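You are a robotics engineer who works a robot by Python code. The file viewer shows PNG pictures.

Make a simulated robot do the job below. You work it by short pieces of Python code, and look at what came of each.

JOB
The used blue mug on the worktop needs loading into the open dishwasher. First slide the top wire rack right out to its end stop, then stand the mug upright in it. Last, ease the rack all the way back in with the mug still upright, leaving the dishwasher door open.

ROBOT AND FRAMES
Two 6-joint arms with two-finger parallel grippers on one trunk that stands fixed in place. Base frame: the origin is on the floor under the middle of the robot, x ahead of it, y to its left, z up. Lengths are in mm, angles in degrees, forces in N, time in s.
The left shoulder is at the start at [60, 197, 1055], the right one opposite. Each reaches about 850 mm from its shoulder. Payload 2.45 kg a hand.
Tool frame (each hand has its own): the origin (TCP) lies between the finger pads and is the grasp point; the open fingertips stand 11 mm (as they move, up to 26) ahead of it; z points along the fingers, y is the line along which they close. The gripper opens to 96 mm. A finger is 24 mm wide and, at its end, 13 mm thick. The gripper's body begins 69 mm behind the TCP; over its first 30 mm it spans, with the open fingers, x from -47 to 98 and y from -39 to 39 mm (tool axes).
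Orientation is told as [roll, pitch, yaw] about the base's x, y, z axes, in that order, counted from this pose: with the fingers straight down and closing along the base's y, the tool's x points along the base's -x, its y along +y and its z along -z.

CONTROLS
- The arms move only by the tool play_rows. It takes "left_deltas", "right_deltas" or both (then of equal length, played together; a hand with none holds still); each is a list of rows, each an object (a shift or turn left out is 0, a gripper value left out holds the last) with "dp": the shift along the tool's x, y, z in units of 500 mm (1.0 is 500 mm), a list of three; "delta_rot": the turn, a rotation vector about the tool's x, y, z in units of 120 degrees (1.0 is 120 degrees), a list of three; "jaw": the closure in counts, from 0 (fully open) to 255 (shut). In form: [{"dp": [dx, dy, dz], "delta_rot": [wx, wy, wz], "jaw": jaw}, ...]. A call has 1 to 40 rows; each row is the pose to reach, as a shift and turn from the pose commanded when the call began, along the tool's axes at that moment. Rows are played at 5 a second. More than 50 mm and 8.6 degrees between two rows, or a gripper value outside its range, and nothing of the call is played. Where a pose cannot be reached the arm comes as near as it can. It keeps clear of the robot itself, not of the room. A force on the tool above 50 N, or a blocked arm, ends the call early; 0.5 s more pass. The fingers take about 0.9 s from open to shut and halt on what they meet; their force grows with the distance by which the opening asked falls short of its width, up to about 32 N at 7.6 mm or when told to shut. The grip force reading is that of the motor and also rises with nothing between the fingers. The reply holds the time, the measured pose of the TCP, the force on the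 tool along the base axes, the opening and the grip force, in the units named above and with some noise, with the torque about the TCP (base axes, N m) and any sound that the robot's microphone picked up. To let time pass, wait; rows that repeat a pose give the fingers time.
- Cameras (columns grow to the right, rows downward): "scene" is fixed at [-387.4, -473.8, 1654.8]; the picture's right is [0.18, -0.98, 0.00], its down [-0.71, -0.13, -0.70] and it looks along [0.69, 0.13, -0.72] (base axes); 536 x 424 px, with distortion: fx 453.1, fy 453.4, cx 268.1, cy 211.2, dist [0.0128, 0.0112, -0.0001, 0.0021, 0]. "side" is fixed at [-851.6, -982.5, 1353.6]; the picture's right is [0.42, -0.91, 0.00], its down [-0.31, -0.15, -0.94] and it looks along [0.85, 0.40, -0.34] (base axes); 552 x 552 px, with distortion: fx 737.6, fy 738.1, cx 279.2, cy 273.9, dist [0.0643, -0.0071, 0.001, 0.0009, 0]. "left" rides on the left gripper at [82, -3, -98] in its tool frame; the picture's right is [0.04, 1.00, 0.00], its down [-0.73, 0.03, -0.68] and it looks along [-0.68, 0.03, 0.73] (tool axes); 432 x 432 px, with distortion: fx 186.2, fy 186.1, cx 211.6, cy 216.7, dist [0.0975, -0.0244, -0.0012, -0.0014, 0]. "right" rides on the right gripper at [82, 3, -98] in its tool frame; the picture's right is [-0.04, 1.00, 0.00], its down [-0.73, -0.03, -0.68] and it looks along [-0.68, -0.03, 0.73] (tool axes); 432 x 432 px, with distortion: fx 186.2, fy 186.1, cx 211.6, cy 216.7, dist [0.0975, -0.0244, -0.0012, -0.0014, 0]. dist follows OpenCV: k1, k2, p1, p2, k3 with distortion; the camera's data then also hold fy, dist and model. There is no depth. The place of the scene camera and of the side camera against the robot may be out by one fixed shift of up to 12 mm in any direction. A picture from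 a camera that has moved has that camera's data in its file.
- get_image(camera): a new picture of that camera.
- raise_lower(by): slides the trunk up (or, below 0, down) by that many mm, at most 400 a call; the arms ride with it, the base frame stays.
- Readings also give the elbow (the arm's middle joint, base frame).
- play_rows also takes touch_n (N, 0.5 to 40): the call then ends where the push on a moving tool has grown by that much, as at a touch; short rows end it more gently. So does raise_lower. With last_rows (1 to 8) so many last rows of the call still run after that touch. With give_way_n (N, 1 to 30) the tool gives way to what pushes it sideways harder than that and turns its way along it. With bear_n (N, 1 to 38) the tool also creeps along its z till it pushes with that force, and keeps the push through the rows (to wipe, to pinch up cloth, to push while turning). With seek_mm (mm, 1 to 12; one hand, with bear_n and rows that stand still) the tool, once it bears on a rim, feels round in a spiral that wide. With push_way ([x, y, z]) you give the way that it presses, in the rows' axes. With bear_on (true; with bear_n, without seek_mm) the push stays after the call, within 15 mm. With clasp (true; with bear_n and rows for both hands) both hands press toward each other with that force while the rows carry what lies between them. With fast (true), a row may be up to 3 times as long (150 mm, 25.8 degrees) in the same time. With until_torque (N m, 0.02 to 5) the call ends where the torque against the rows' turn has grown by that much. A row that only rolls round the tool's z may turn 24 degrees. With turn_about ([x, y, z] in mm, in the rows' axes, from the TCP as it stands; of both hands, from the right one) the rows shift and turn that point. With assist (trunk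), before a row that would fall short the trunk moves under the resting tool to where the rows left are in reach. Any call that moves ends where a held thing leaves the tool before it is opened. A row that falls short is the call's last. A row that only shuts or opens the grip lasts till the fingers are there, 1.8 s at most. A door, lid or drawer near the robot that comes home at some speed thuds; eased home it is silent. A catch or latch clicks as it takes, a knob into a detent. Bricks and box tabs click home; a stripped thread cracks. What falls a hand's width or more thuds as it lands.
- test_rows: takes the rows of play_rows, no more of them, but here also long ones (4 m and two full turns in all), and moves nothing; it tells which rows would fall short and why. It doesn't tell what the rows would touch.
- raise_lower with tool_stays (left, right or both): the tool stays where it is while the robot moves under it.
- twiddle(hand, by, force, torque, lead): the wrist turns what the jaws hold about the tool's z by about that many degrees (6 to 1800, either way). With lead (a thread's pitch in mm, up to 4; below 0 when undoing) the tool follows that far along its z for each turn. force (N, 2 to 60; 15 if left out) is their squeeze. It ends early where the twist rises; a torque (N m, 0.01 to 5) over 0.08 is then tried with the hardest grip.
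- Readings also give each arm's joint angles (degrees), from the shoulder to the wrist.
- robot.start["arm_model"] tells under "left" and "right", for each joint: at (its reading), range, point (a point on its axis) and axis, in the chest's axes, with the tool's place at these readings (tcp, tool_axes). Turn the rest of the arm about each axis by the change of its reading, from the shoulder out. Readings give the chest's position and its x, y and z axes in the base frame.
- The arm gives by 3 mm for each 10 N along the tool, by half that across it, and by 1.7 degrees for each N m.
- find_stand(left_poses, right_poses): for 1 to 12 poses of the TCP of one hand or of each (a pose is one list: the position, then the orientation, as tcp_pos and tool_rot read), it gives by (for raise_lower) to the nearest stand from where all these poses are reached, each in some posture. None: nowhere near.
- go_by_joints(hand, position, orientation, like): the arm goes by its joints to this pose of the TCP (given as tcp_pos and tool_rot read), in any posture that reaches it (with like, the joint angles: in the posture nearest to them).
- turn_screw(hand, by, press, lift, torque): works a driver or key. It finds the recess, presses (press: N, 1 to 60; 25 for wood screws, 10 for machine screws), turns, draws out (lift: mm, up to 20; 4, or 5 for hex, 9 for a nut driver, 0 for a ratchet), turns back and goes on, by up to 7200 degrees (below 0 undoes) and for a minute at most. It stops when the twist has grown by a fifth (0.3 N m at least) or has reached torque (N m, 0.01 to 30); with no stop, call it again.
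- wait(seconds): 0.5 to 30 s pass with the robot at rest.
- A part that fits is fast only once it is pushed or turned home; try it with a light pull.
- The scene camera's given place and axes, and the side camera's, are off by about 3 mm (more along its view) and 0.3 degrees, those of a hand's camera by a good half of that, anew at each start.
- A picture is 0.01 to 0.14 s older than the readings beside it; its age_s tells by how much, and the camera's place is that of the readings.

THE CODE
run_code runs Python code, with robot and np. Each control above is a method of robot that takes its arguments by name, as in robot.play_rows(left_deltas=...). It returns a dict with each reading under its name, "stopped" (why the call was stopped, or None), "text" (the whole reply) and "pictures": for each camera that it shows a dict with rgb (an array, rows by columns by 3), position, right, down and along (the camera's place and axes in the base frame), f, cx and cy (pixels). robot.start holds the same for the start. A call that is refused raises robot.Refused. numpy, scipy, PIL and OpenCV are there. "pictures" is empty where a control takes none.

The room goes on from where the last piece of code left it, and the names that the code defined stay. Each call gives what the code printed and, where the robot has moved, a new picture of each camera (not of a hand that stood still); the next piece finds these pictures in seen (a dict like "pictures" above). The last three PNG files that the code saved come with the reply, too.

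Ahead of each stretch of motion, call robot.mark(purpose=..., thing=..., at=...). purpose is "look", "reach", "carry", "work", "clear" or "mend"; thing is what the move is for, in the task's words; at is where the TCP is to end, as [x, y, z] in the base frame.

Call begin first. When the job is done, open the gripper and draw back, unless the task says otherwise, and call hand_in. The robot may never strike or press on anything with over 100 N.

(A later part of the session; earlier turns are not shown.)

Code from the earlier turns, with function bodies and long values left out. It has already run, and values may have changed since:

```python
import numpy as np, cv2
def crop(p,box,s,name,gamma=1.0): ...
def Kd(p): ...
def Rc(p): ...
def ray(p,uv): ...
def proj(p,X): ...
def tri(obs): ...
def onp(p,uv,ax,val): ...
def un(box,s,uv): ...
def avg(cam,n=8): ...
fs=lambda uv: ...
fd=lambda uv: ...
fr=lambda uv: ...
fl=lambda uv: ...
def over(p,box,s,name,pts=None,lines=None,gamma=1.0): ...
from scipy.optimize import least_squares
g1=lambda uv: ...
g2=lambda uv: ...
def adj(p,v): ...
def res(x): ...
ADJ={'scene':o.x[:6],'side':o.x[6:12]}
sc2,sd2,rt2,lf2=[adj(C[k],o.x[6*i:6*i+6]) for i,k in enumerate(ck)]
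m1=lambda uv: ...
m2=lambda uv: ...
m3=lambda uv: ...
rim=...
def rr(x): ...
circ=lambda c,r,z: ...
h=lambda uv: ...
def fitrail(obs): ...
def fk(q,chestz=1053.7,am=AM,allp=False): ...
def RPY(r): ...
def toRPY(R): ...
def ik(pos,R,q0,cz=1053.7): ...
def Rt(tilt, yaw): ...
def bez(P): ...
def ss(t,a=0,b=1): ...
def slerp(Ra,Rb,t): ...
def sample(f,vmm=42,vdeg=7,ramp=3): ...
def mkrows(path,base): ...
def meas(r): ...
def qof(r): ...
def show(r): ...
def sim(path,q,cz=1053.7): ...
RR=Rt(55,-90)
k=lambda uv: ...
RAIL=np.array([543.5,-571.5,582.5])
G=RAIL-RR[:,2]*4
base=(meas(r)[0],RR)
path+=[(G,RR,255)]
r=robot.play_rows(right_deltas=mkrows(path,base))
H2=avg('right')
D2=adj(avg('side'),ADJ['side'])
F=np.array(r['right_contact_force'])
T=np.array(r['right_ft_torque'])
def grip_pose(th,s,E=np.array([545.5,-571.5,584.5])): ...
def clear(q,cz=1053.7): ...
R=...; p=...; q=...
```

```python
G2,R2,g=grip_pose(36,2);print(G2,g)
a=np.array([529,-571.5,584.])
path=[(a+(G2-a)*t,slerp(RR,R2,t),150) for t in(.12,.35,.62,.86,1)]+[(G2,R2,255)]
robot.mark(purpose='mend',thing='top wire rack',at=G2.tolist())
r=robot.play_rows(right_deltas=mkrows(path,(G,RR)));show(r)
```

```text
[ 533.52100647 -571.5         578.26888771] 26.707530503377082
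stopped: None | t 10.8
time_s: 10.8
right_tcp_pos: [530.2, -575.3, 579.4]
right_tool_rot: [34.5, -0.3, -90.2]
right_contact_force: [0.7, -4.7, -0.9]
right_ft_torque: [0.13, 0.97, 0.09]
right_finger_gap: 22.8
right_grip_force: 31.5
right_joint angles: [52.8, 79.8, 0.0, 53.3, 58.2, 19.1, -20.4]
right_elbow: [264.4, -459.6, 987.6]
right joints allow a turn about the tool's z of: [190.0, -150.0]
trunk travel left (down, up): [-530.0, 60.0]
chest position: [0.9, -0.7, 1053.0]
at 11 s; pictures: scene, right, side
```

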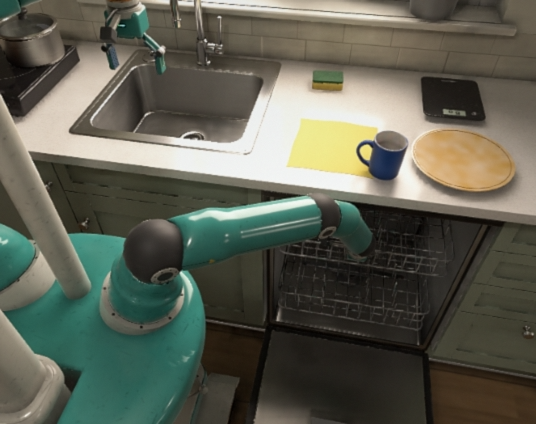

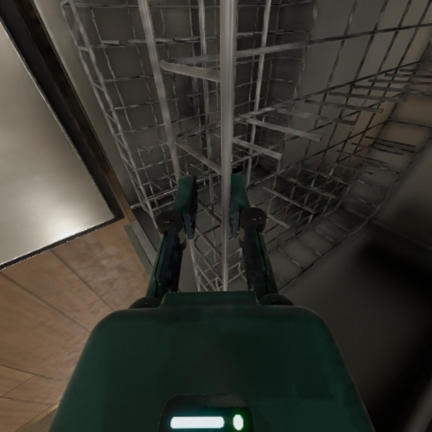

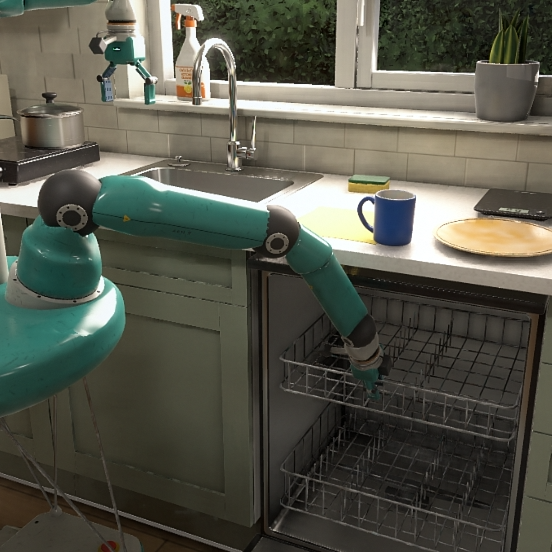

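```python
RIN=meas(r)[0]
G3=G2-[280,0,0]
path=sample(lambda t:(G2+(G3-G2)*t,R2),vmm=20,ramp=3)
robot.mark(purpose='work',thing='top wire rack',at=G3.tolist())
r=robot.play_rows(right_deltas=mkrows(path,(G2,R2)));show(r)
```

```text
stopped: None | t 14.5
time_s: 14.5
right_tcp_pos: [251.9, -573.0, 579.3]
right_tool_rot: [34.4, -0.4, -90.3]
right_contact_force: [0.2, 0.9, 0.7]
right_ft_torque: [-0.2, 1.03, -0.09]
right_finger_gap: 22.8
right_grip_force: 31.4
right_joint angles: [81.7, 65.4, 0.0, 93.0, 96.5, 31.4, -88.1]
right_elbow: [106.4, -531.0, 1045.1]
right joints allow a turn about the tool's z of: [260.0, -80.0]
trunk travel left (down, up): [-530.0, 60.0]
chest position: [0.7, -0.2, 1053.0]
at 15 s; pictures: scene, right, side
```

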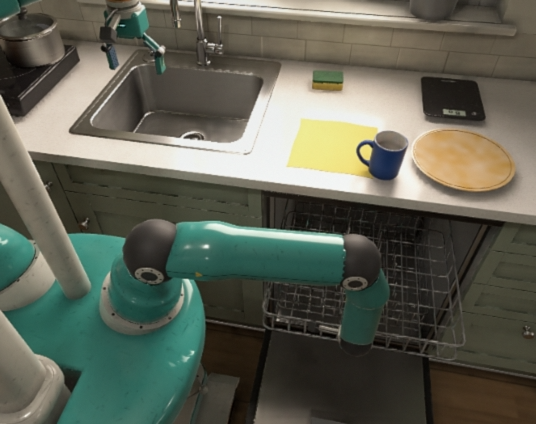

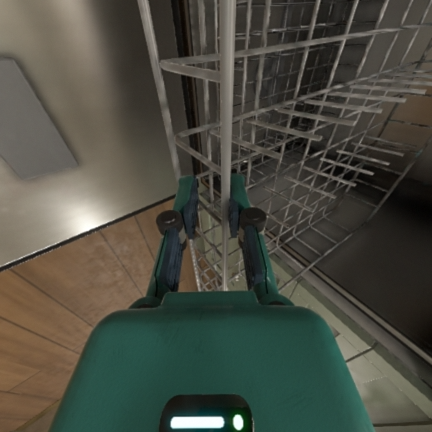

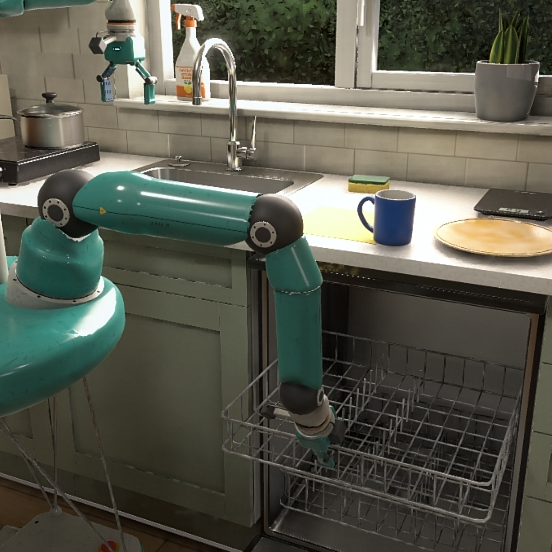

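```python
H3=seen['right']
path=[(G3-[d,0,0],R2) for d in np.arange(5,201,5)]
robot.mark(purpose='work',thing='top wire rack',at=(G3-[140,0,0]).tolist())
r=robot.play_rows(right_deltas=mkrows(path,(G3,R2)),touch_n=12);show(r)
```

```text
stopped: stopped in row 31 (right hand): the force on the tool changed by as much as was asked; the commanded pose now lies on the row's line, as far along as the tool got | t 21.1
time_s: 21.1
right_tcp_pos: [113.6, -573.9, 579.3]
right_tool_rot: [33.6, -0.3, -90.0]
right_contact_force: [4.8, 0.6, 2.4]
right_ft_torque: [0.26, 0.92, 0.1]
right_finger_gap: 21.7
right_grip_force: 32.3
right_joint angles: [98.9, 65.1, 0.0, 93.0, 79.8, 37.1, -87.5]
right_elbow: [11.1, -528.2, 1048.5]
right joints allow a turn about the tool's z of: [260.0, -80.0]
trunk travel left (down, up): [-530.0, 60.0]
chest position: [0.2, 0.3, 1052.9]
stopped in row 31 (right hand): the force on the tool changed by as much as was asked; the commanded pose now lies on the row's line, as far along as the tool got
at 21 s; pictures: scene, right, side
```

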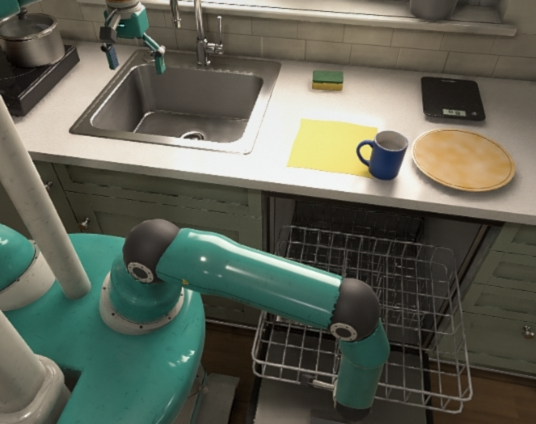

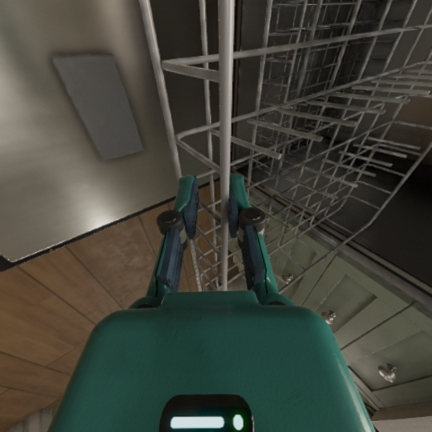

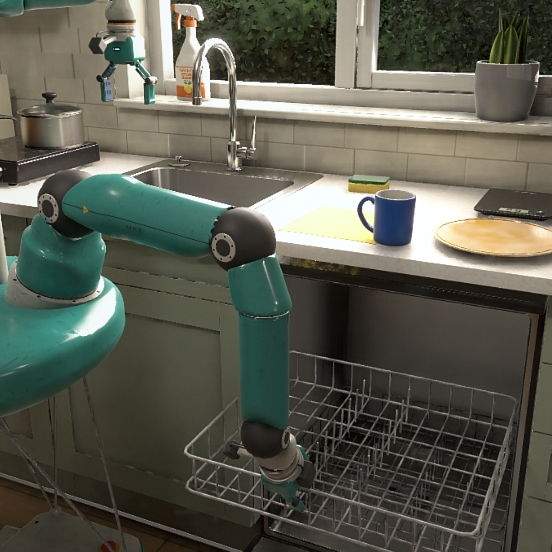

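```python
H4=avg('right');D4=adj(avg('side'),ADJ['side']);S4=adj(avg('scene'),ADJ['scene'])
def rackl(d,x0=545):
    return [np.vstack([np.linspace(a,b,8) for a,b in zip(Q,Q[1:])]) for z in(581,507) for Q in [np.array([[x0-d,-340,z],[x0-d,-866,z],[1009-d,-866,z],[1009-d,-340,z],[x0-d,-340,z]])]]
over(D4,(170,330,540,552),4,'a.png',lines=rackl(415),gamma=.7)
over(S4,(240,210,490,424),5,'b.png',lines=rackl(415),gamma=.7)
over(H4,(130,0,432,260),4,'c.png',gamma=.7)
def Rm(al,lam):
    y=np.array([np.cos(np.radians(al)),np.sin(np.radians(al)),0]);d=np.array([y[1],-y[0],0])
    z=d*np.sin(np.radians(lam))+np.array([0,0,-np.cos(np.radians(lam))]);return np.c_[np.cross(y,z),y,z]
for al in(20,30,40):
  for lam in(20,28):
    print(al,lam)
    q=np.array([38,35,50,0,70,10.])
    for n,p,da in[('mug',[524,-599,975],0),('up',[510,-580,1060],0),('mid',[290,-483,900],-15),('mid2',[290,-483,750],-15),('place',[290,-483,580],-15),('place0',[290,-483,580],0),('placeR',[290,-750,580],-15)]:
        q,e=ik(np.array(p,float),Rm(al+da,lam),q);print('  ',n,q.round(0),round(e,1),clear(q))
```

```text
20 20
   mug [ 31.  36.  64. -35.  56.  51.] 0.0 (65, 65)
   up [ 27.  29.  62. -33.  66.  49.] 0.0 (150, 150)
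   mid [ 39.   8. 134. -75.  30. 111.] 0.0 (138, 175)
   mid2 [  46.   36.  132. -125.   31.  161.] 0.0 (142, 177)
   place [  52.   66.  111. -140.   37.  172.] 7.3 (142, 176)
   place0 [  55.   65.  114. -156.   39.  169.] 0.0 (165, 201)
   placeR [ 68.  75.  50. -39.  20.  50.] 0.0 (166, 183)
20 28
   mug [ 30.  33.  74. -47.  48.  63.] 0.0 (65, 65)
   up [ 26.  25.  73. -43.  57.  58.] 0.0 (150, 150)
   mid [ 36.  10. 139. -94.  36. 133.] 0.0 (138, 175)
   mid2 [  44.   39.  135. -132.   43.  171.] 0.0 (144, 178)
   place [  49.   68.  110. -138.   46.  172.] 21.4 (131, 167)
   place0 [  54.   68.  116. -158.   51.  172.] 4.4 (164, 201)
   placeR [ 67.  74.  60. -87.  15.  99.] 0.0 (171, 187)
30 20
   mug [ 33.  35.  67. -31.  52.  39.] 0.0 (65, 65)
   up [ 29.  27.  65. -30.  62.  37.] 0.0 (150, 150)
   mid [ 41.   7. 135. -78.  25. 103.] 0.0 (138, 175)
   mid2 [  48.   35.  133. -135.   30.  159.] 0.0 (149, 180)
   place [  54.   65.  114. -152.   39.  171.] 0.0 (159, 195)
   place0 [  57.   65.  115. -163.   38.  164.] 0.0 (176, 213)
   placeR [  73.   71.   62. -164.   -4.  163.] 44.0 (217, 238)
30 28
   mug [ 32.  31.  77. -44.  42.  51.] 0.0 (65, 65)
   up [ 28.  23.  76. -39.  52.  47.] 0.0 (150, 150)
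   mid [  38.    8.  141. -103.   31.  130.] 0.0 (138, 175)
   mid2 [  46.   38.  137. -143.   44.  169.] 0.0 (154, 182)
   place [  52.   68.  114. -151.   49.  172.] 12.0 (153, 190)
   place0 [  56.   68.  117. -164.   51.  167.] 9.0 (174, 210)
   placeR [ 69.  73.  61. -97.   9.  98.] 0.0 (186, 205)
40 20
   mug [ 34.  33.  68. -27.  50.  26.] 0.0 (65, 65)
   up [ 30.  26.  66. -26.  60.  25.] 0.0 (150, 150)
   mid [ 43.   6. 137. -81.  21.  94.] 0.0 (138, 175)
   mid2 [  50.   34.  134. -145.   29.  156.] 0.0 (155, 182)
   place [  56.   65.  114. -159.   39.  166.] 0.0 (170, 207)
   place0 [  57.   64.  114. -164.   36.  155.] 13.3 (174, 210)
   placeR [  73.   72.   59. -164.   -8.  154.] 29.4 (215, 235)
40 28
   mug [ 34.  29.  79. -37.  37.  36.] 0.0 (65, 65)
   up [ 30.  21.  78. -34.  47.  33.] 0.0 (150, 150)
   mid [  42.    6.  143. -114.   25.  128.] 0.0 (138, 175)
   mid2 [  50.   37.  139. -154.   43.  166.] 0.0 (162, 184)
   place [  56.   68.  117. -163.   52.  171.] 0.0 (174, 211)
   place0 [  55.   67.  116. -164.   48.  158.] 30.2 (169, 206)
   placeR [  71.   72.   62. -109.    3.  100.] 0.0 (202, 221)
at 21 s; pictures: a.png, b.png, c.png
```

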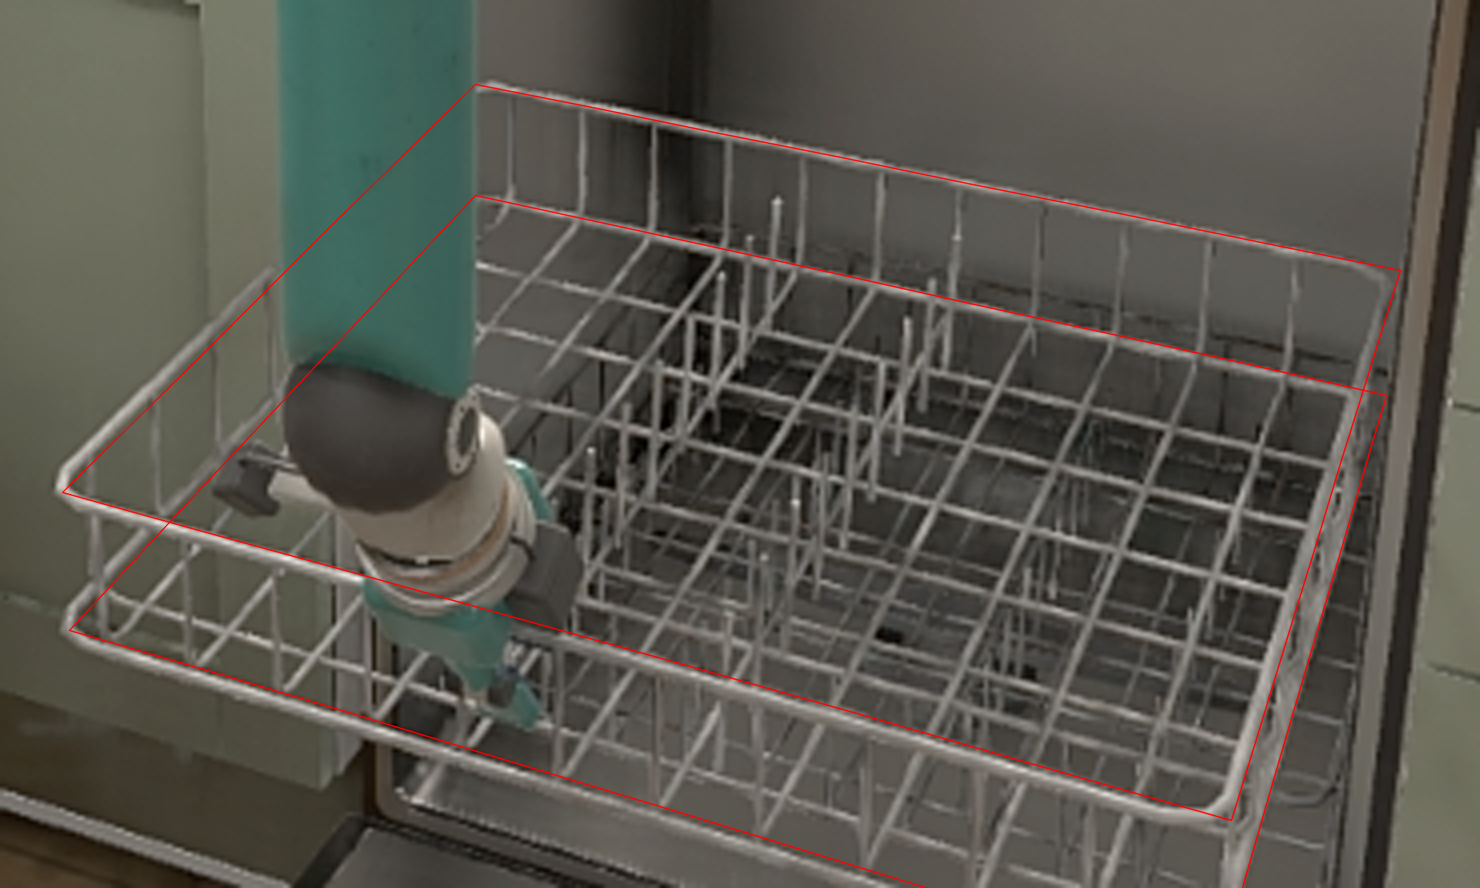

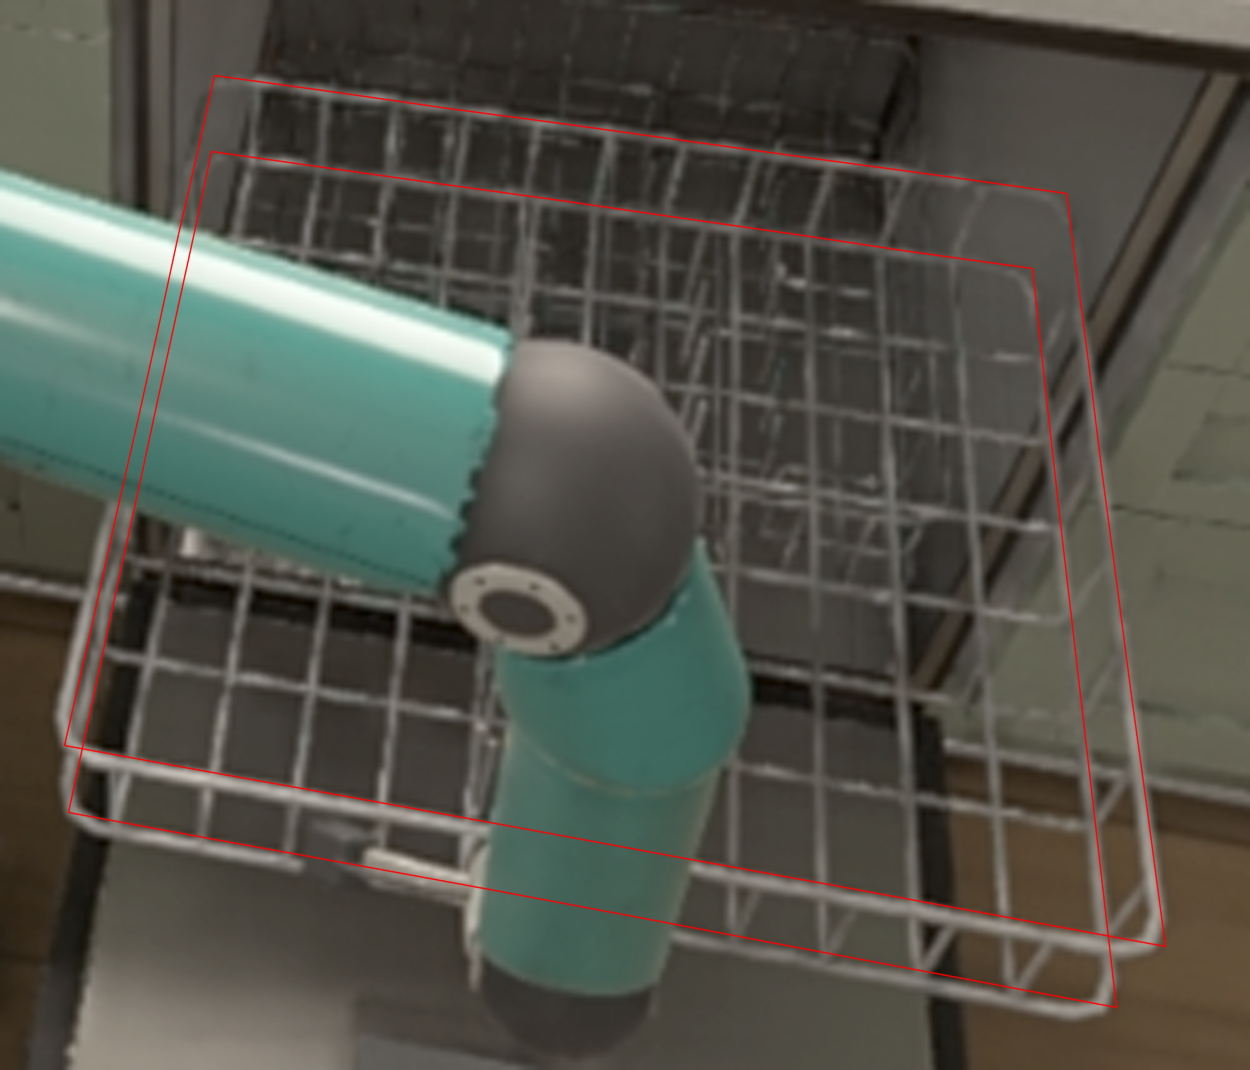

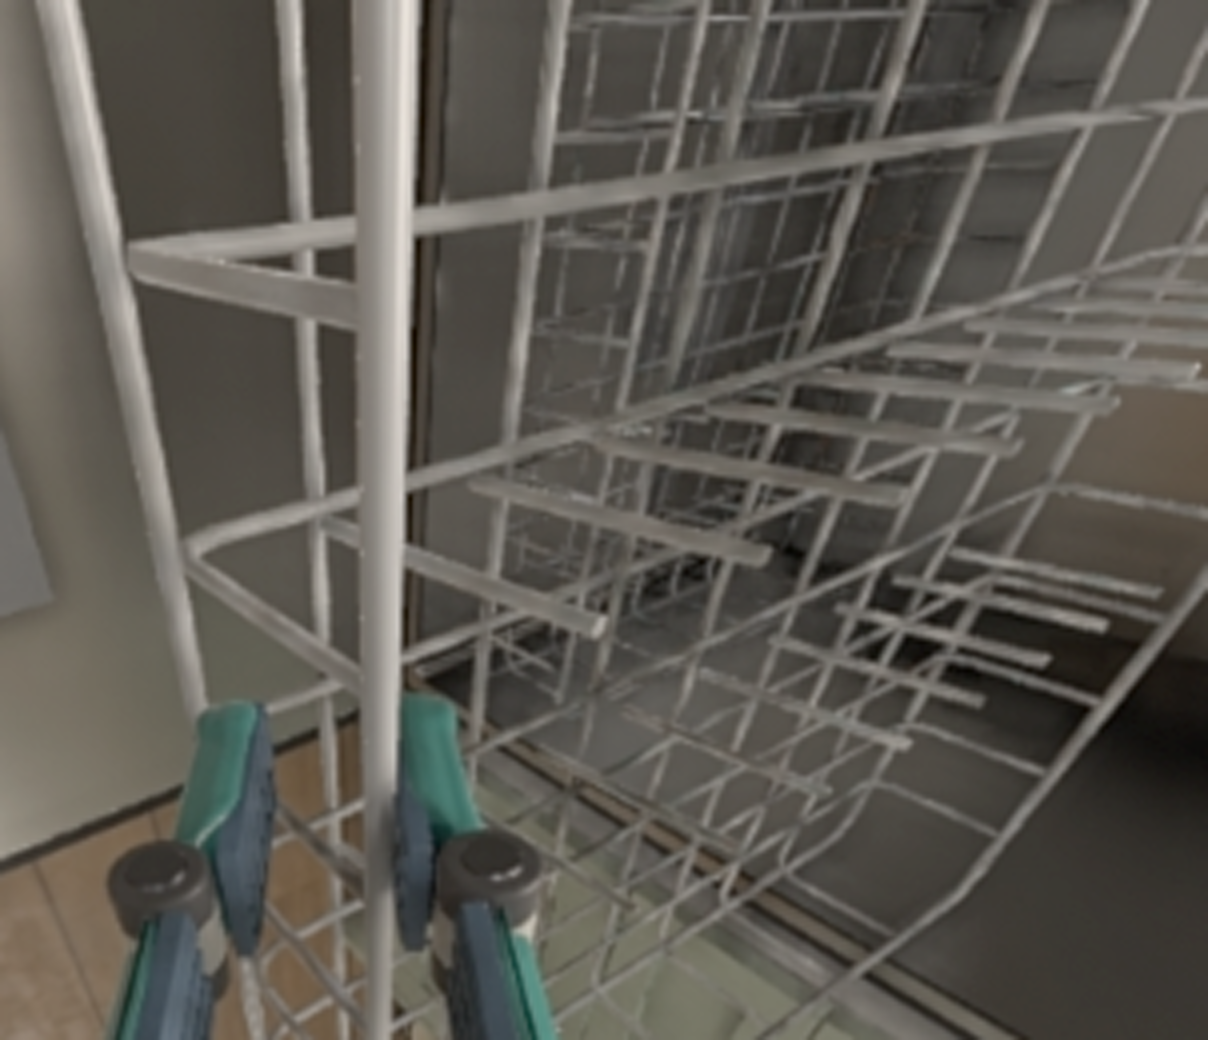

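```python
e1=lambda u:un((240,210),5,u); e2=lambda u:un((170,330),4,u); e3=lambda u:un((130,0),4,u)
for u in[(910,796),(995,811),(903,691),(986,705),(897,594),(977,606),(892,503),(970,514)]: print(onp(S4,e1(u),2,508))
print([onp(H4,e3(u),2,508) for u in[(303,238),(539,203),(716,177),(868,153),(985,135),(1091,120)]])
print([onp(H4,e3(u),2,508) for u in[(625,712),(700,675),(772,643),(838,608),(895,580),(950,552)]])
for al in(10,20,30):
  for lam in(8,12,16):
    print(al,lam)
    q=np.array([38,35,50,0,70,10.])
    for n,p,da in[('mug',[524,-599,975],0),('up',[510,-590,1060],0),('mid',[290,-700,900],0),('mid2',[290,-752,750],0),('place',[320,-752,580],0),('place-15',[320,-752,580],-15),('place+20',[320,-752,580],20),('place797',[260,-797,580],0)]:
        q,e=ik(np.array(p,float),Rm(al+da,lam),q);print('  ',n,q.round(0),round(e,1),end=';')
    print()
```

```text
[ 220.9 -772.7  508. ]
[ 221.  -815.6  508. ]
[ 281.3 -772.1  508. ]
[ 281.4 -815.5  508. ]
[ 341.  -771.7  508. ]
[ 341.7 -815.   508. ]
[ 400.8 -771.6  508. ]
[ 401.8 -815.3  508. ]
[array([ 160. , -507.2,  508. ]), array([ 218.5, -506.6,  508. ]), array([ 274.5, -506.7,  508. ]), array([ 334.1, -506.6,  508. ]), array([ 390.2, -506.4,  508. ]), array([ 452. , -506.4,  508. ])]
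[array([ 298.5, -656.5,  508. ]), array([ 342. , -655.9,  508. ]), array([ 388.7, -657.2,  508. ]), array([ 433.1, -655.3,  508. ]), array([ 475.5, -654.8,  508. ]), array([ 518.9, -653.8,  508. ])]
10 8
   mug [ 33.  46.  40. -23.  77.  48.] 0.0;   up [ 31.  43.  31. -23.  90.  46.] 0.0;   mid [ 62.  30.  78. -16.  48.  26.] 0.0;   mid2 [ 67.  54.  58. -14.  43.  21.] 0.0;   place [ 66.  90.  13. -12.  50.  19.] 11.2;   place-15 [ 66.  90.  13. -15.  51.  36.] 13.7;   place+20 [67. 89. 13. -8. 50. -4.] 10.4;   place797 [73. 88. 13. -9. 49. 11.] 25.9;
10 12
   mug [ 32.  43.  48. -27.  71.  52.] 0.0;   up [ 30.  38.  42. -26.  82.  49.] 0.0;   mid [ 62.  27.  83. -19.  42.  29.] 0.0;   mid2 [ 66.  51.  64. -18.  35.  25.] 0.0;   place [ 66.  90.  13. -14.  47.  20.] 0.8;   place-15 [ 65.  90.  13. -19.  49.  39.] 4.7;   place+20 [68. 88. 18. -8. 44. -4.] 0.0;   place797 [ 73.  89.  13. -10.  46.  12.] 15.3;
10 16
   mug [ 31.  40.  55. -31.  65.  57.] 0.0;   up [ 29.  35.  50. -30.  76.  53.] 0.0;   mid [ 61.  26.  88. -24.  36.  34.] 0.0;   mid2 [ 66.  49.  70. -24.  29.  31.] 0.0;   place [ 66.  81.  34. -22.  32.  29.] 0.0;   place-15 [ 64.  85.  27. -26.  39.  47.] 0.0;   place+20 [ 68.  80.  36. -10.  29.  -2.] 0.0;   place797 [ 72.  90.  13. -11.  42.  13.] 5.1;
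20 8
   mug [ 34.  45.  43. -22.  75.  38.] 0.0;   up [ 31.  41.  34. -22.  87.  36.] 0.0;   mid [ 63.  29.  78. -13.  47.  14.] 0.0;   mid2 [ 67.  53.  58. -12.  42.   9.] 0.0;   place [ 67.  90.  13. -10.  50.   7.] 10.4;   place-15 [ 66.  90.  13. -13.  51.  25.] 11.9;   place+20 [ 68.  89.  13.  -6.  50. -16.] 11.2;   place797 [73. 88. 13. -7. 49. -1.] 25.7;
20 12
   mug [ 33.  41.  51. -25.  68.  42.] 0.0;   up [ 30.  36.  45. -25.  79.  39.] 0.0;   mid [ 63.  27.  83. -16.  41.  16.] 0.0;   mid2 [ 67.  51.  65. -14.  34.  11.] 0.0;   place [ 67.  88.  17. -11.  44.   8.] 0.0;   place-15 [ 66.  90.  13. -16.  47.  27.] 1.8;   place+20 [ 68.  90.  13.  -4.  47. -18.] 0.8;   place797 [73. 89. 13. -6. 45. -1.] 14.9;
20 16
   mug [ 32.  38.  58. -30.  62.  46.] 0.0;   up [ 29.  33.  53. -28.  73.  43.] 0.0;   mid [ 62.  25.  88. -19.  34.  19.] 0.0;   mid2 [ 67.  49.  70. -17.  27.  15.] 0.0;   place [ 67.  80.  36. -16.  30.  14.] 0.0;   place-15 [ 65.  82.  33. -24.  34.  36.] 0.0;   place+20 [ 69.  81.  34.  -3.  31. -19.] 0.0;   place797 [73. 90. 13. -6. 42. -1.] 4.5;
30 8
   mug [ 34.  44.  44. -20.  73.  28.] 0.0;   up [ 32.  40.  37. -20.  86.  26.] 0.0;   mid [ 63.  29.  78. -11.  47.   2.] 0.0;   mid2 [68. 53. 58. -9. 42. -3.] 0.0;   place [67. 89. 13. -8. 50. -4.] 10.4;   place-15 [ 67.  90.  13. -11.  50.  13.] 10.7;   place+20 [ 68.  89.  13.  -4.  51. -27.] 12.7;   place797 [ 74.  88.  13.  -5.  49. -12.] 26.2;
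30 12
   mug [ 34.  40.  53. -23.  66.  31.] 0.0;   up [ 31.  35.  47. -23.  77.  29.] 0.0;   mid [ 63.  27.  83. -12.  40.   2.] 0.0;   mid2 [68. 51. 65. -9. 34. -3.] 0.0;   place [68. 88. 18. -8. 44. -4.] 0.0;   place-15 [ 66.  90.  13. -13.  47.  14.] 0.1;   place+20 [ 69.  90.  13.  -1.  48. -30.] 3.1;   place797 [ 74.  89.  13.  -3.  46. -14.] 15.7;
30 16
   mug [ 33.  37.  60. -27.  59.  35.] 0.0;   up [ 30.  31.  55. -26.  70.  32.] 0.0;   mid [ 64.  25.  88. -13.  33.   3.] 0.0;   mid2 [ 68.  49.  70. -10.  27.  -3.] 0.0;   place [ 68.  80.  36. -10.  29.  -2.] 0.0;   place-15 [ 66.  81.  35. -19.  31.  22.] 0.0;   place+20 [ 70.  82.  30.   3.  35. -34.] 0.0;   place797 [ 74.  89.  13.  -1.  42. -15.] 5.6;
at 21 s; pictures: none, as the robot has not moved
```

```python
ROUT=meas(r)[0]
base=(ROUT+[1,0,0],R2)
RM=Rm(20,18);GM=np.array([524.,-599,975]);PM=GM-RM[:,2]*80
p0=base[0]
B=bez([p0,p0+[-25,0,170],[190,-575,1090],[450,-565,1150],PM])
path=[(p0,R2,150)]+sample(lambda t:(B(t),slerp(R2,RM,ss(t,.08,.85)),150*(1-ss(t,.15,.6))),vmm=45)
sim(path,qof(r))
t=robot.test_rows(right_deltas=mkrows(path,base))['text'];print(t)
if 'every row is in reach' in t:
    robot.mark(purpose='clear',thing='top wire rack',at=p0.tolist())
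    r=robot.play_rows(right_deltas=mkrows(path[:1],base));show(r)
    if r['stopped'] is None and np.linalg.norm(r['right_contact_force'])<4:
        base=(meas(r)[0],R2)
        robot.mark(purpose='reach',thing='blue mug',at=GM.tolist())
        r=robot.play_rows(right_deltas=mkrows(path[1:],base));show(r)
```

```text
[ 115. -574.  579.] [ 99.  66.  91.  79.  40. -87.] 0.0 el [   7. -529. 1041.] wr [ -16. -574.  759.]
[ 113. -574.  592.] [100.  64.  93.  78.  40. -87.] 0.0 el [   7. -529. 1054.] wr [ -17. -574.  771.]
[ 111. -574.  616.] [100.  60.  97.  78.  40. -87.] 0.0 el [   6. -528. 1078.] wr [ -19. -574.  795.]
[ 112. -574.  653.] [100.  54. 102.  77.  40. -85.] 0.0 el [   8. -524. 1114.] wr [ -18. -574.  833.]
[ 116. -574.  696.] [100.  47. 108.  75.  40. -83.] 0.0 el [  15. -514. 1157.] wr [ -12. -573.  877.]
[ 124. -574.  739.] [ 99.  39. 113.  73.  39. -80.] 0.0 el [  25. -498. 1199.] wr [   0. -571.  922.]
[ 135. -574.  781.] [ 97.  31. 117.  70.  37. -75.] 0.0 el [  37. -477. 1239.] wr [  17. -568.  968.]
[ 149. -574.  822.] [ 94.  23. 120.  66.  35. -68.] 0.0 el [  50. -450. 1276.] wr [  37. -565. 1013.]
[ 166. -573.  861.] [ 90.  15. 122.  59.  33. -58.] 0.0 el [  61. -420. 1307.] wr [  62. -561. 1057.]
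[ 185. -573.  900.] [ 85.   9. 122.  49.  31. -45.] 0.0 el [  68. -388. 1332.] wr [  91. -556. 1100.]
[ 208. -573.  937.] [ 78.   3. 121.  35.  30. -28.] 0.0 el [  71. -360. 1349.] wr [ 123. -550. 1140.]
[ 234. -572.  972.] [ 71.  -1. 118.  19.  31.  -9.] 0.0 el [  70. -339. 1360.] wr [ 160. -543. 1178.]
[ 263. -572. 1004.] [ 62.  -2. 114.   3.  35.  10.] 0.0 el [  70. -329. 1365.] wr [ 199. -536. 1213.]
[ 295. -572. 1033.] [ 54.  -2. 108. -10.  41.  25.] 0.0 el [  74. -329. 1364.] wr [ 242. -529. 1244.]
[ 330. -571. 1057.] [ 46.   0. 101. -19.  48.  35.] 0.0 el [  87. -337. 1360.] wr [ 288. -521. 1269.]
[ 369. -571. 1076.] [ 38.   5.  93. -25.  55.  41.] 0.0 el [ 111. -347. 1352.] wr [ 336. -514. 1288.]
[ 411. -571. 1087.] [ 33.  11.  83. -29.  61.  45.] 0.0 el [ 143. -357. 1339.] wr [ 384. -509. 1299.]
[ 454. -572. 1088.] [ 29.  18.  73. -31.  66.  47.] 0.0 el [ 181. -366. 1320.] wr [ 430. -507. 1298.]
[ 489. -573. 1076.] [ 28.  25.  65. -31.  68.  47.] 0.0 el [ 213. -371. 1299.] wr [ 465. -509. 1287.]
[ 508. -575. 1061.] [ 28.  29.  61. -31.  68.  48.] 0.0 el [ 232. -375. 1284.] wr [ 485. -510. 1271.]
[ 516. -576. 1051.] [ 28.  31.  60. -31.  68.  48.] 0.0 el [ 239. -376. 1277.] wr [ 492. -511. 1262.]
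every row is in reach
stopped: None | t 22.8
time_s: 22.8
right_tcp_pos: [113.3, -574.0, 579.5]
right_tool_rot: [33.7, -0.4, -90.0]
right_contact_force: [-0.8, -0.4, -0.2]
right_mean force: [0.21, 0.25, 0.69]
right_ft_torque: [0.03, 0.02, 0.03]
right_finger_gap: 39.3
right_grip_force: 0.0
right_joint angles: [98.9, 65.0, 0.0, 93.1, 80.0, 37.1, -87.8]
right_elbow: [11.1, -530.0, 1049.4]
right joints allow a turn about the tool's z of: [260.0, -80.0]
trunk travel left (down, up): [-530.0, 60.0]
chest position: [-0.3, -0.0, 1052.9]
stopped: None | t 27.4
time_s: 27.4
right_tcp_pos: [515.0, -576.5, 1052.8]
right_tool_rot: [0.1, -18.0, -70.1]
right_contact_force: [-0.2, -0.6, 0.1]
right_ft_torque: [-0.02, -0.02, 0.02]
right_finger_gap: 96.1
right_grip_force: 0.0
right_joint angles: [27.6, 30.5, 0.0, 59.7, -31.2, 68.0, 47.5]
right_elbow: [239.7, -379.7, 1275.6]
right joints allow a turn about the tool's z of: [120.0, -220.0]
trunk travel left (down, up): [-530.0, 60.0]
chest position: [-0.1, 0.1, 1052.9]
at 27 s; pictures: scene, right, side
```

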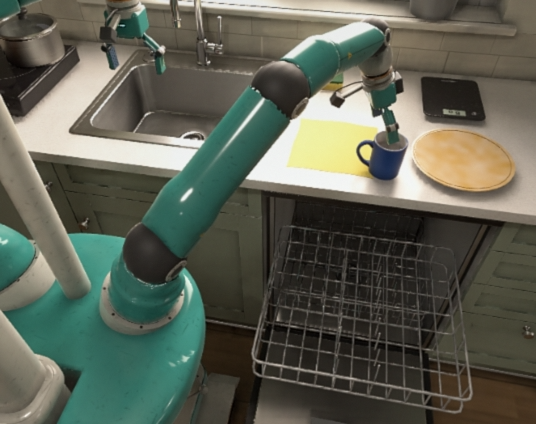

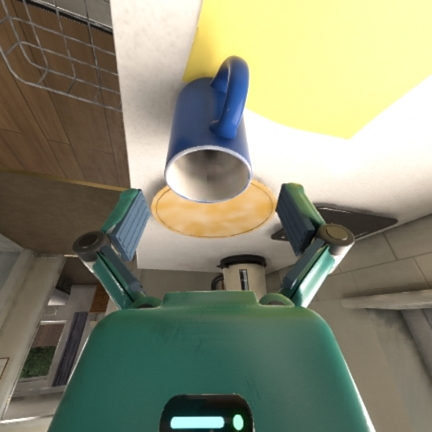

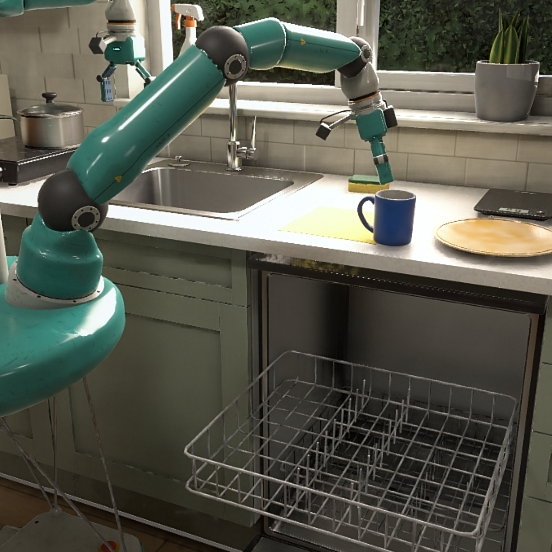

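```python
H5=avg('right');D5=adj(avg('side'),ADJ['side']);S5=adj(avg('scene'),ADJ['scene'])
over(H5,(140,40,290,220),6,'a.png',lines=[circ([524,-599],39,1004)])
over(S5,(240,210,490,424),5,'b.png',lines=[circ([308,-752],37,509)],gamma=.7)
over(D5,(170,330,540,552),4,'c.png',lines=[circ([308,-752],37,509)],gamma=.7)
```

```text
at 27 s; pictures: a.png, b.png, c.png
```

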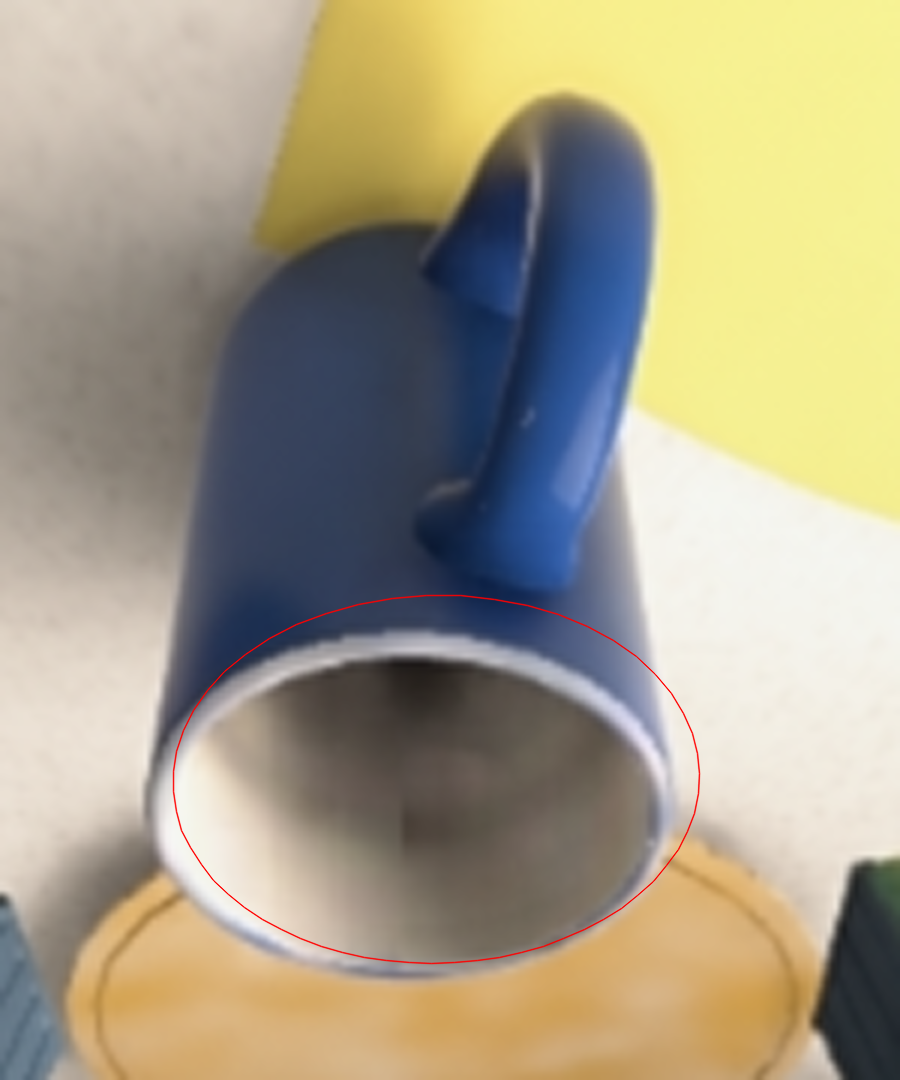

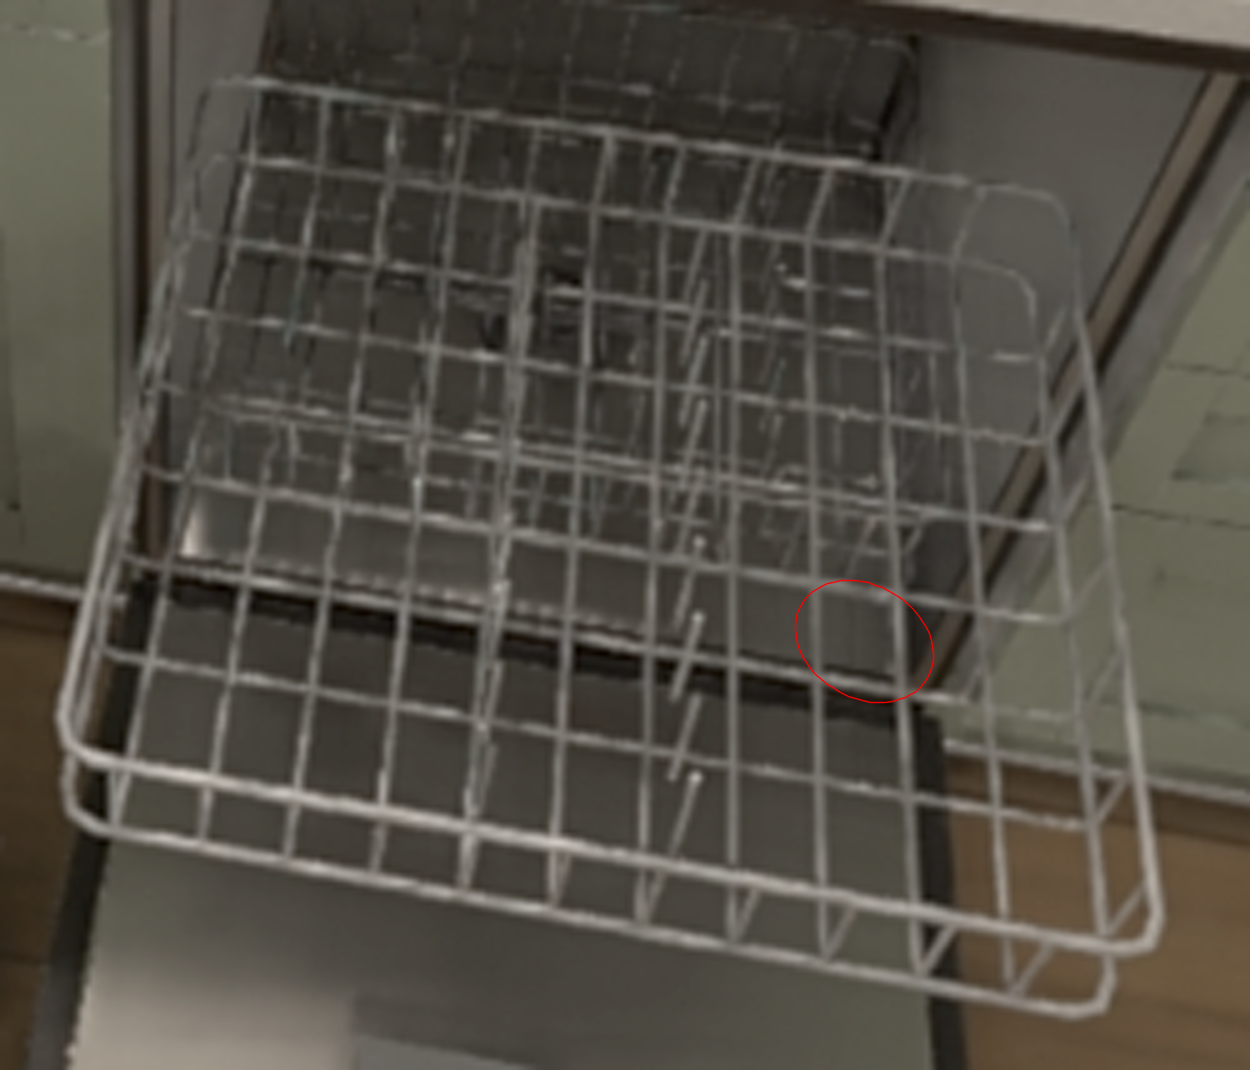

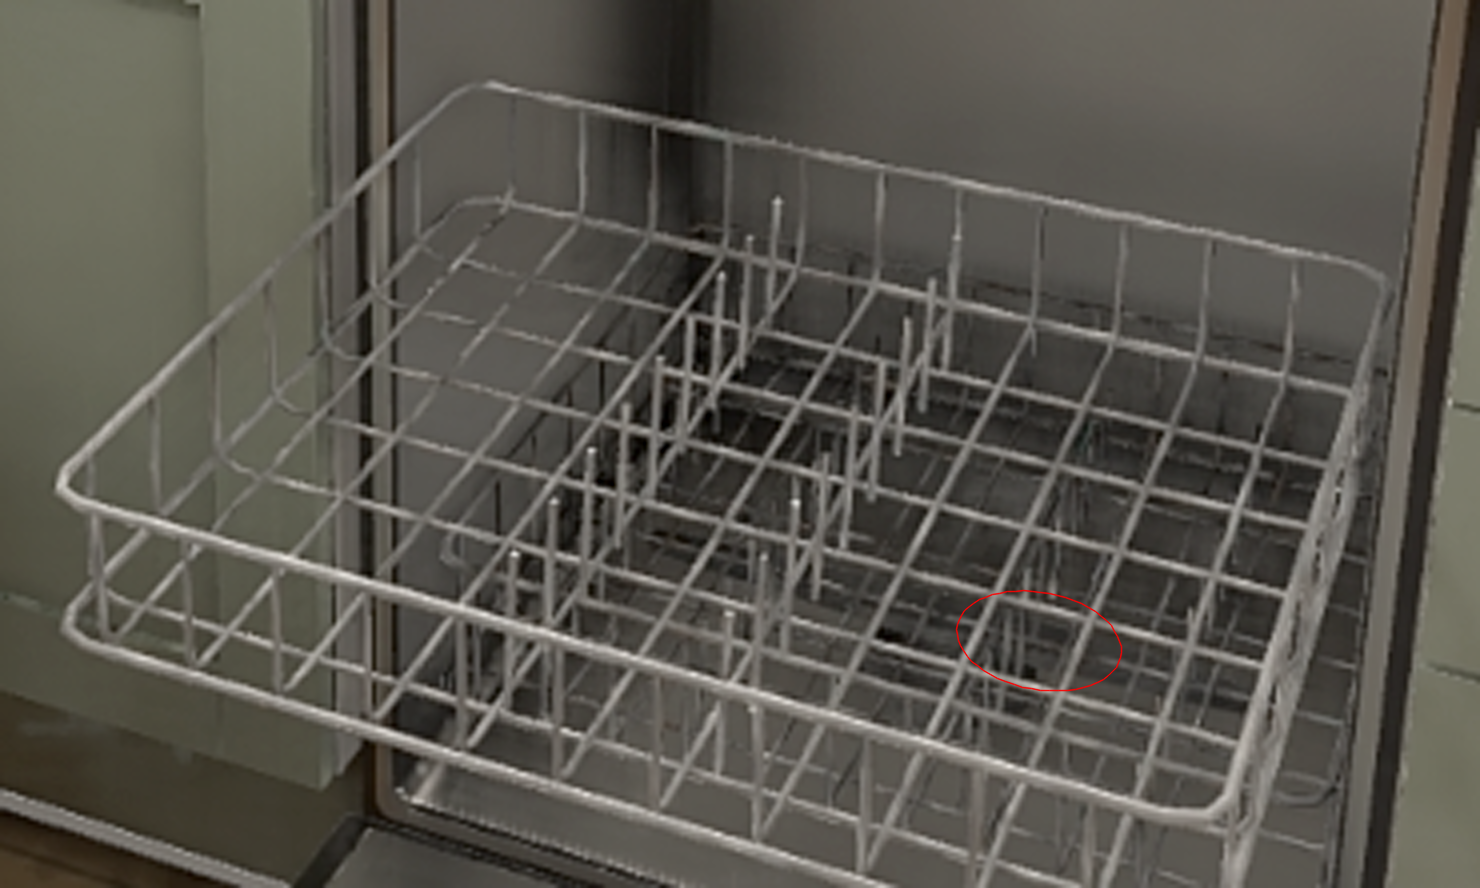

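```python
k=lambda u:un((140,40),6,u)
U=[k(u) for u in[(148,815),(178,730),(270,657),(410,630),(530,650),(630,715),(672,805),(630,900),(540,958),(415,980),(290,960),(190,895)]]
for z in(1000,1004,1008,1012):
    o=least_squares(lambda x:[np.linalg.norm(onp(H5,u,2,z)[:2]-x[:2])-x[2] for u in U],[520,-600,39]);print(z,o.x.round(1),np.round(o.fun,1))
rim2=rim[:2]+[(H5,U)]
o=least_squares(lambda x:[(np.linalg.norm((lambda o,v:o+v*(x[2]-o[2])/v[2])(*ray(p,u))[:2]-x[:2])-x[3]+(0 if p is H5 else 1))*(1 if p is H5 else .3) for p,V in rim2 for u in V],[520,-600,1004,39]);print(o.x.round(1))
print('cloth corner',onp(H5,k((255,243)),2,909))
p,R=meas(r);print('cam in tool',R.T@(H5['position']-p))
print('tips',proj(H5,[p+R@[12,s*48,11] for s in(-1,1)]))
crop(H5,(110,170,330,270),6,'a.png',.7)
```

```text
1000 [ 523.5 -609.7   40.8] [ 0.6 -0.2  0.  -0.  -0.1 -0.3  0.3  0.1  0.1 -0.3 -0.1 -0.1]
1004 [ 522.1 -605.2   39.4] [ 0.6 -0.2  0.1 -0.  -0.1 -0.4  0.3  0.2  0.1 -0.3 -0.1 -0.2]
1008 [ 520.7 -600.7   38.1] [ 0.6 -0.3  0.1 -0.  -0.1 -0.3  0.2  0.1  0.1 -0.2 -0.1 -0.2]
1012 [ 519.4 -596.2   36.7] [ 0.6 -0.2  0.  -0.  -0.  -0.3  0.3  0.2  0.1 -0.2 -0.1 -0.2]
[ 521.8 -604.3 1004.3   39.4]
cloth corner [ 488.2 -579.8  909. ]
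cam in tool [ 80.75296241   3.4654812  -96.57514951]
tips [[138.67151859 184.81799521]
 [283.20001023 180.15782257]]
at 27 s; pictures: a.png
```

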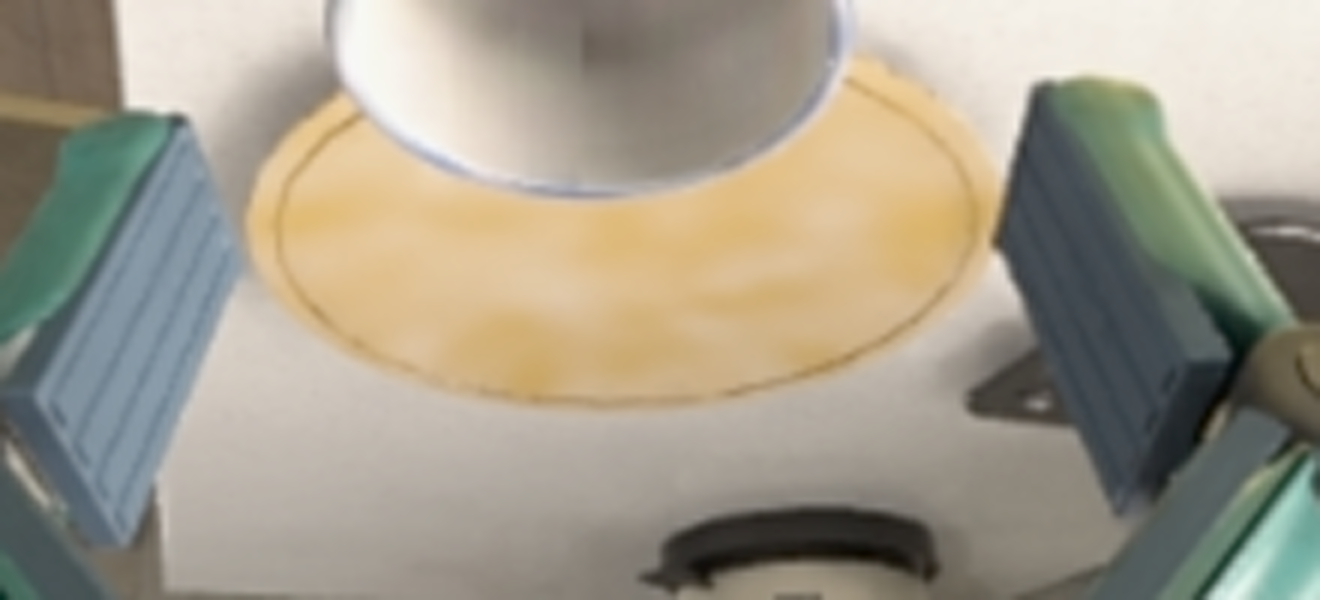

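```python
GM=np.array([521.8,-603.5,982.]);base=(meas(r)[0],RM)
path=sample(lambda t:(base[0]+(GM-base[0])*t,RM,0),vmm=24,ramp=2)+[(GM,RM,255)]
robot.mark(purpose='reach',thing='blue mug',at=GM.tolist())
r=robot.play_rows(right_deltas=mkrows(path,base));show(r)
```

```text
stopped: None | t 29.9
time_s: 29.9
right_tcp_pos: [522.7, -602.2, 979.2]
right_tool_rot: [0.0, -17.9, -69.9]
right_contact_force: [-0.3, 0.6, 0.5]
right_ft_torque: [0.0, -0.03, -0.01]
right_finger_gap: 77.4
right_grip_force: 32.3
right_joint angles: [32.0, 36.7, 0.0, 60.6, -31.5, 59.6, 47.4]
right_elbow: [253.6, -396.1, 1245.4]
right joints allow a turn about the tool's z of: [120.0, -220.0]
trunk travel left (down, up): [-530.0, 60.0]
chest position: [0.0, 0.1, 1052.9]
at 30 s; pictures: scene, right, side
```

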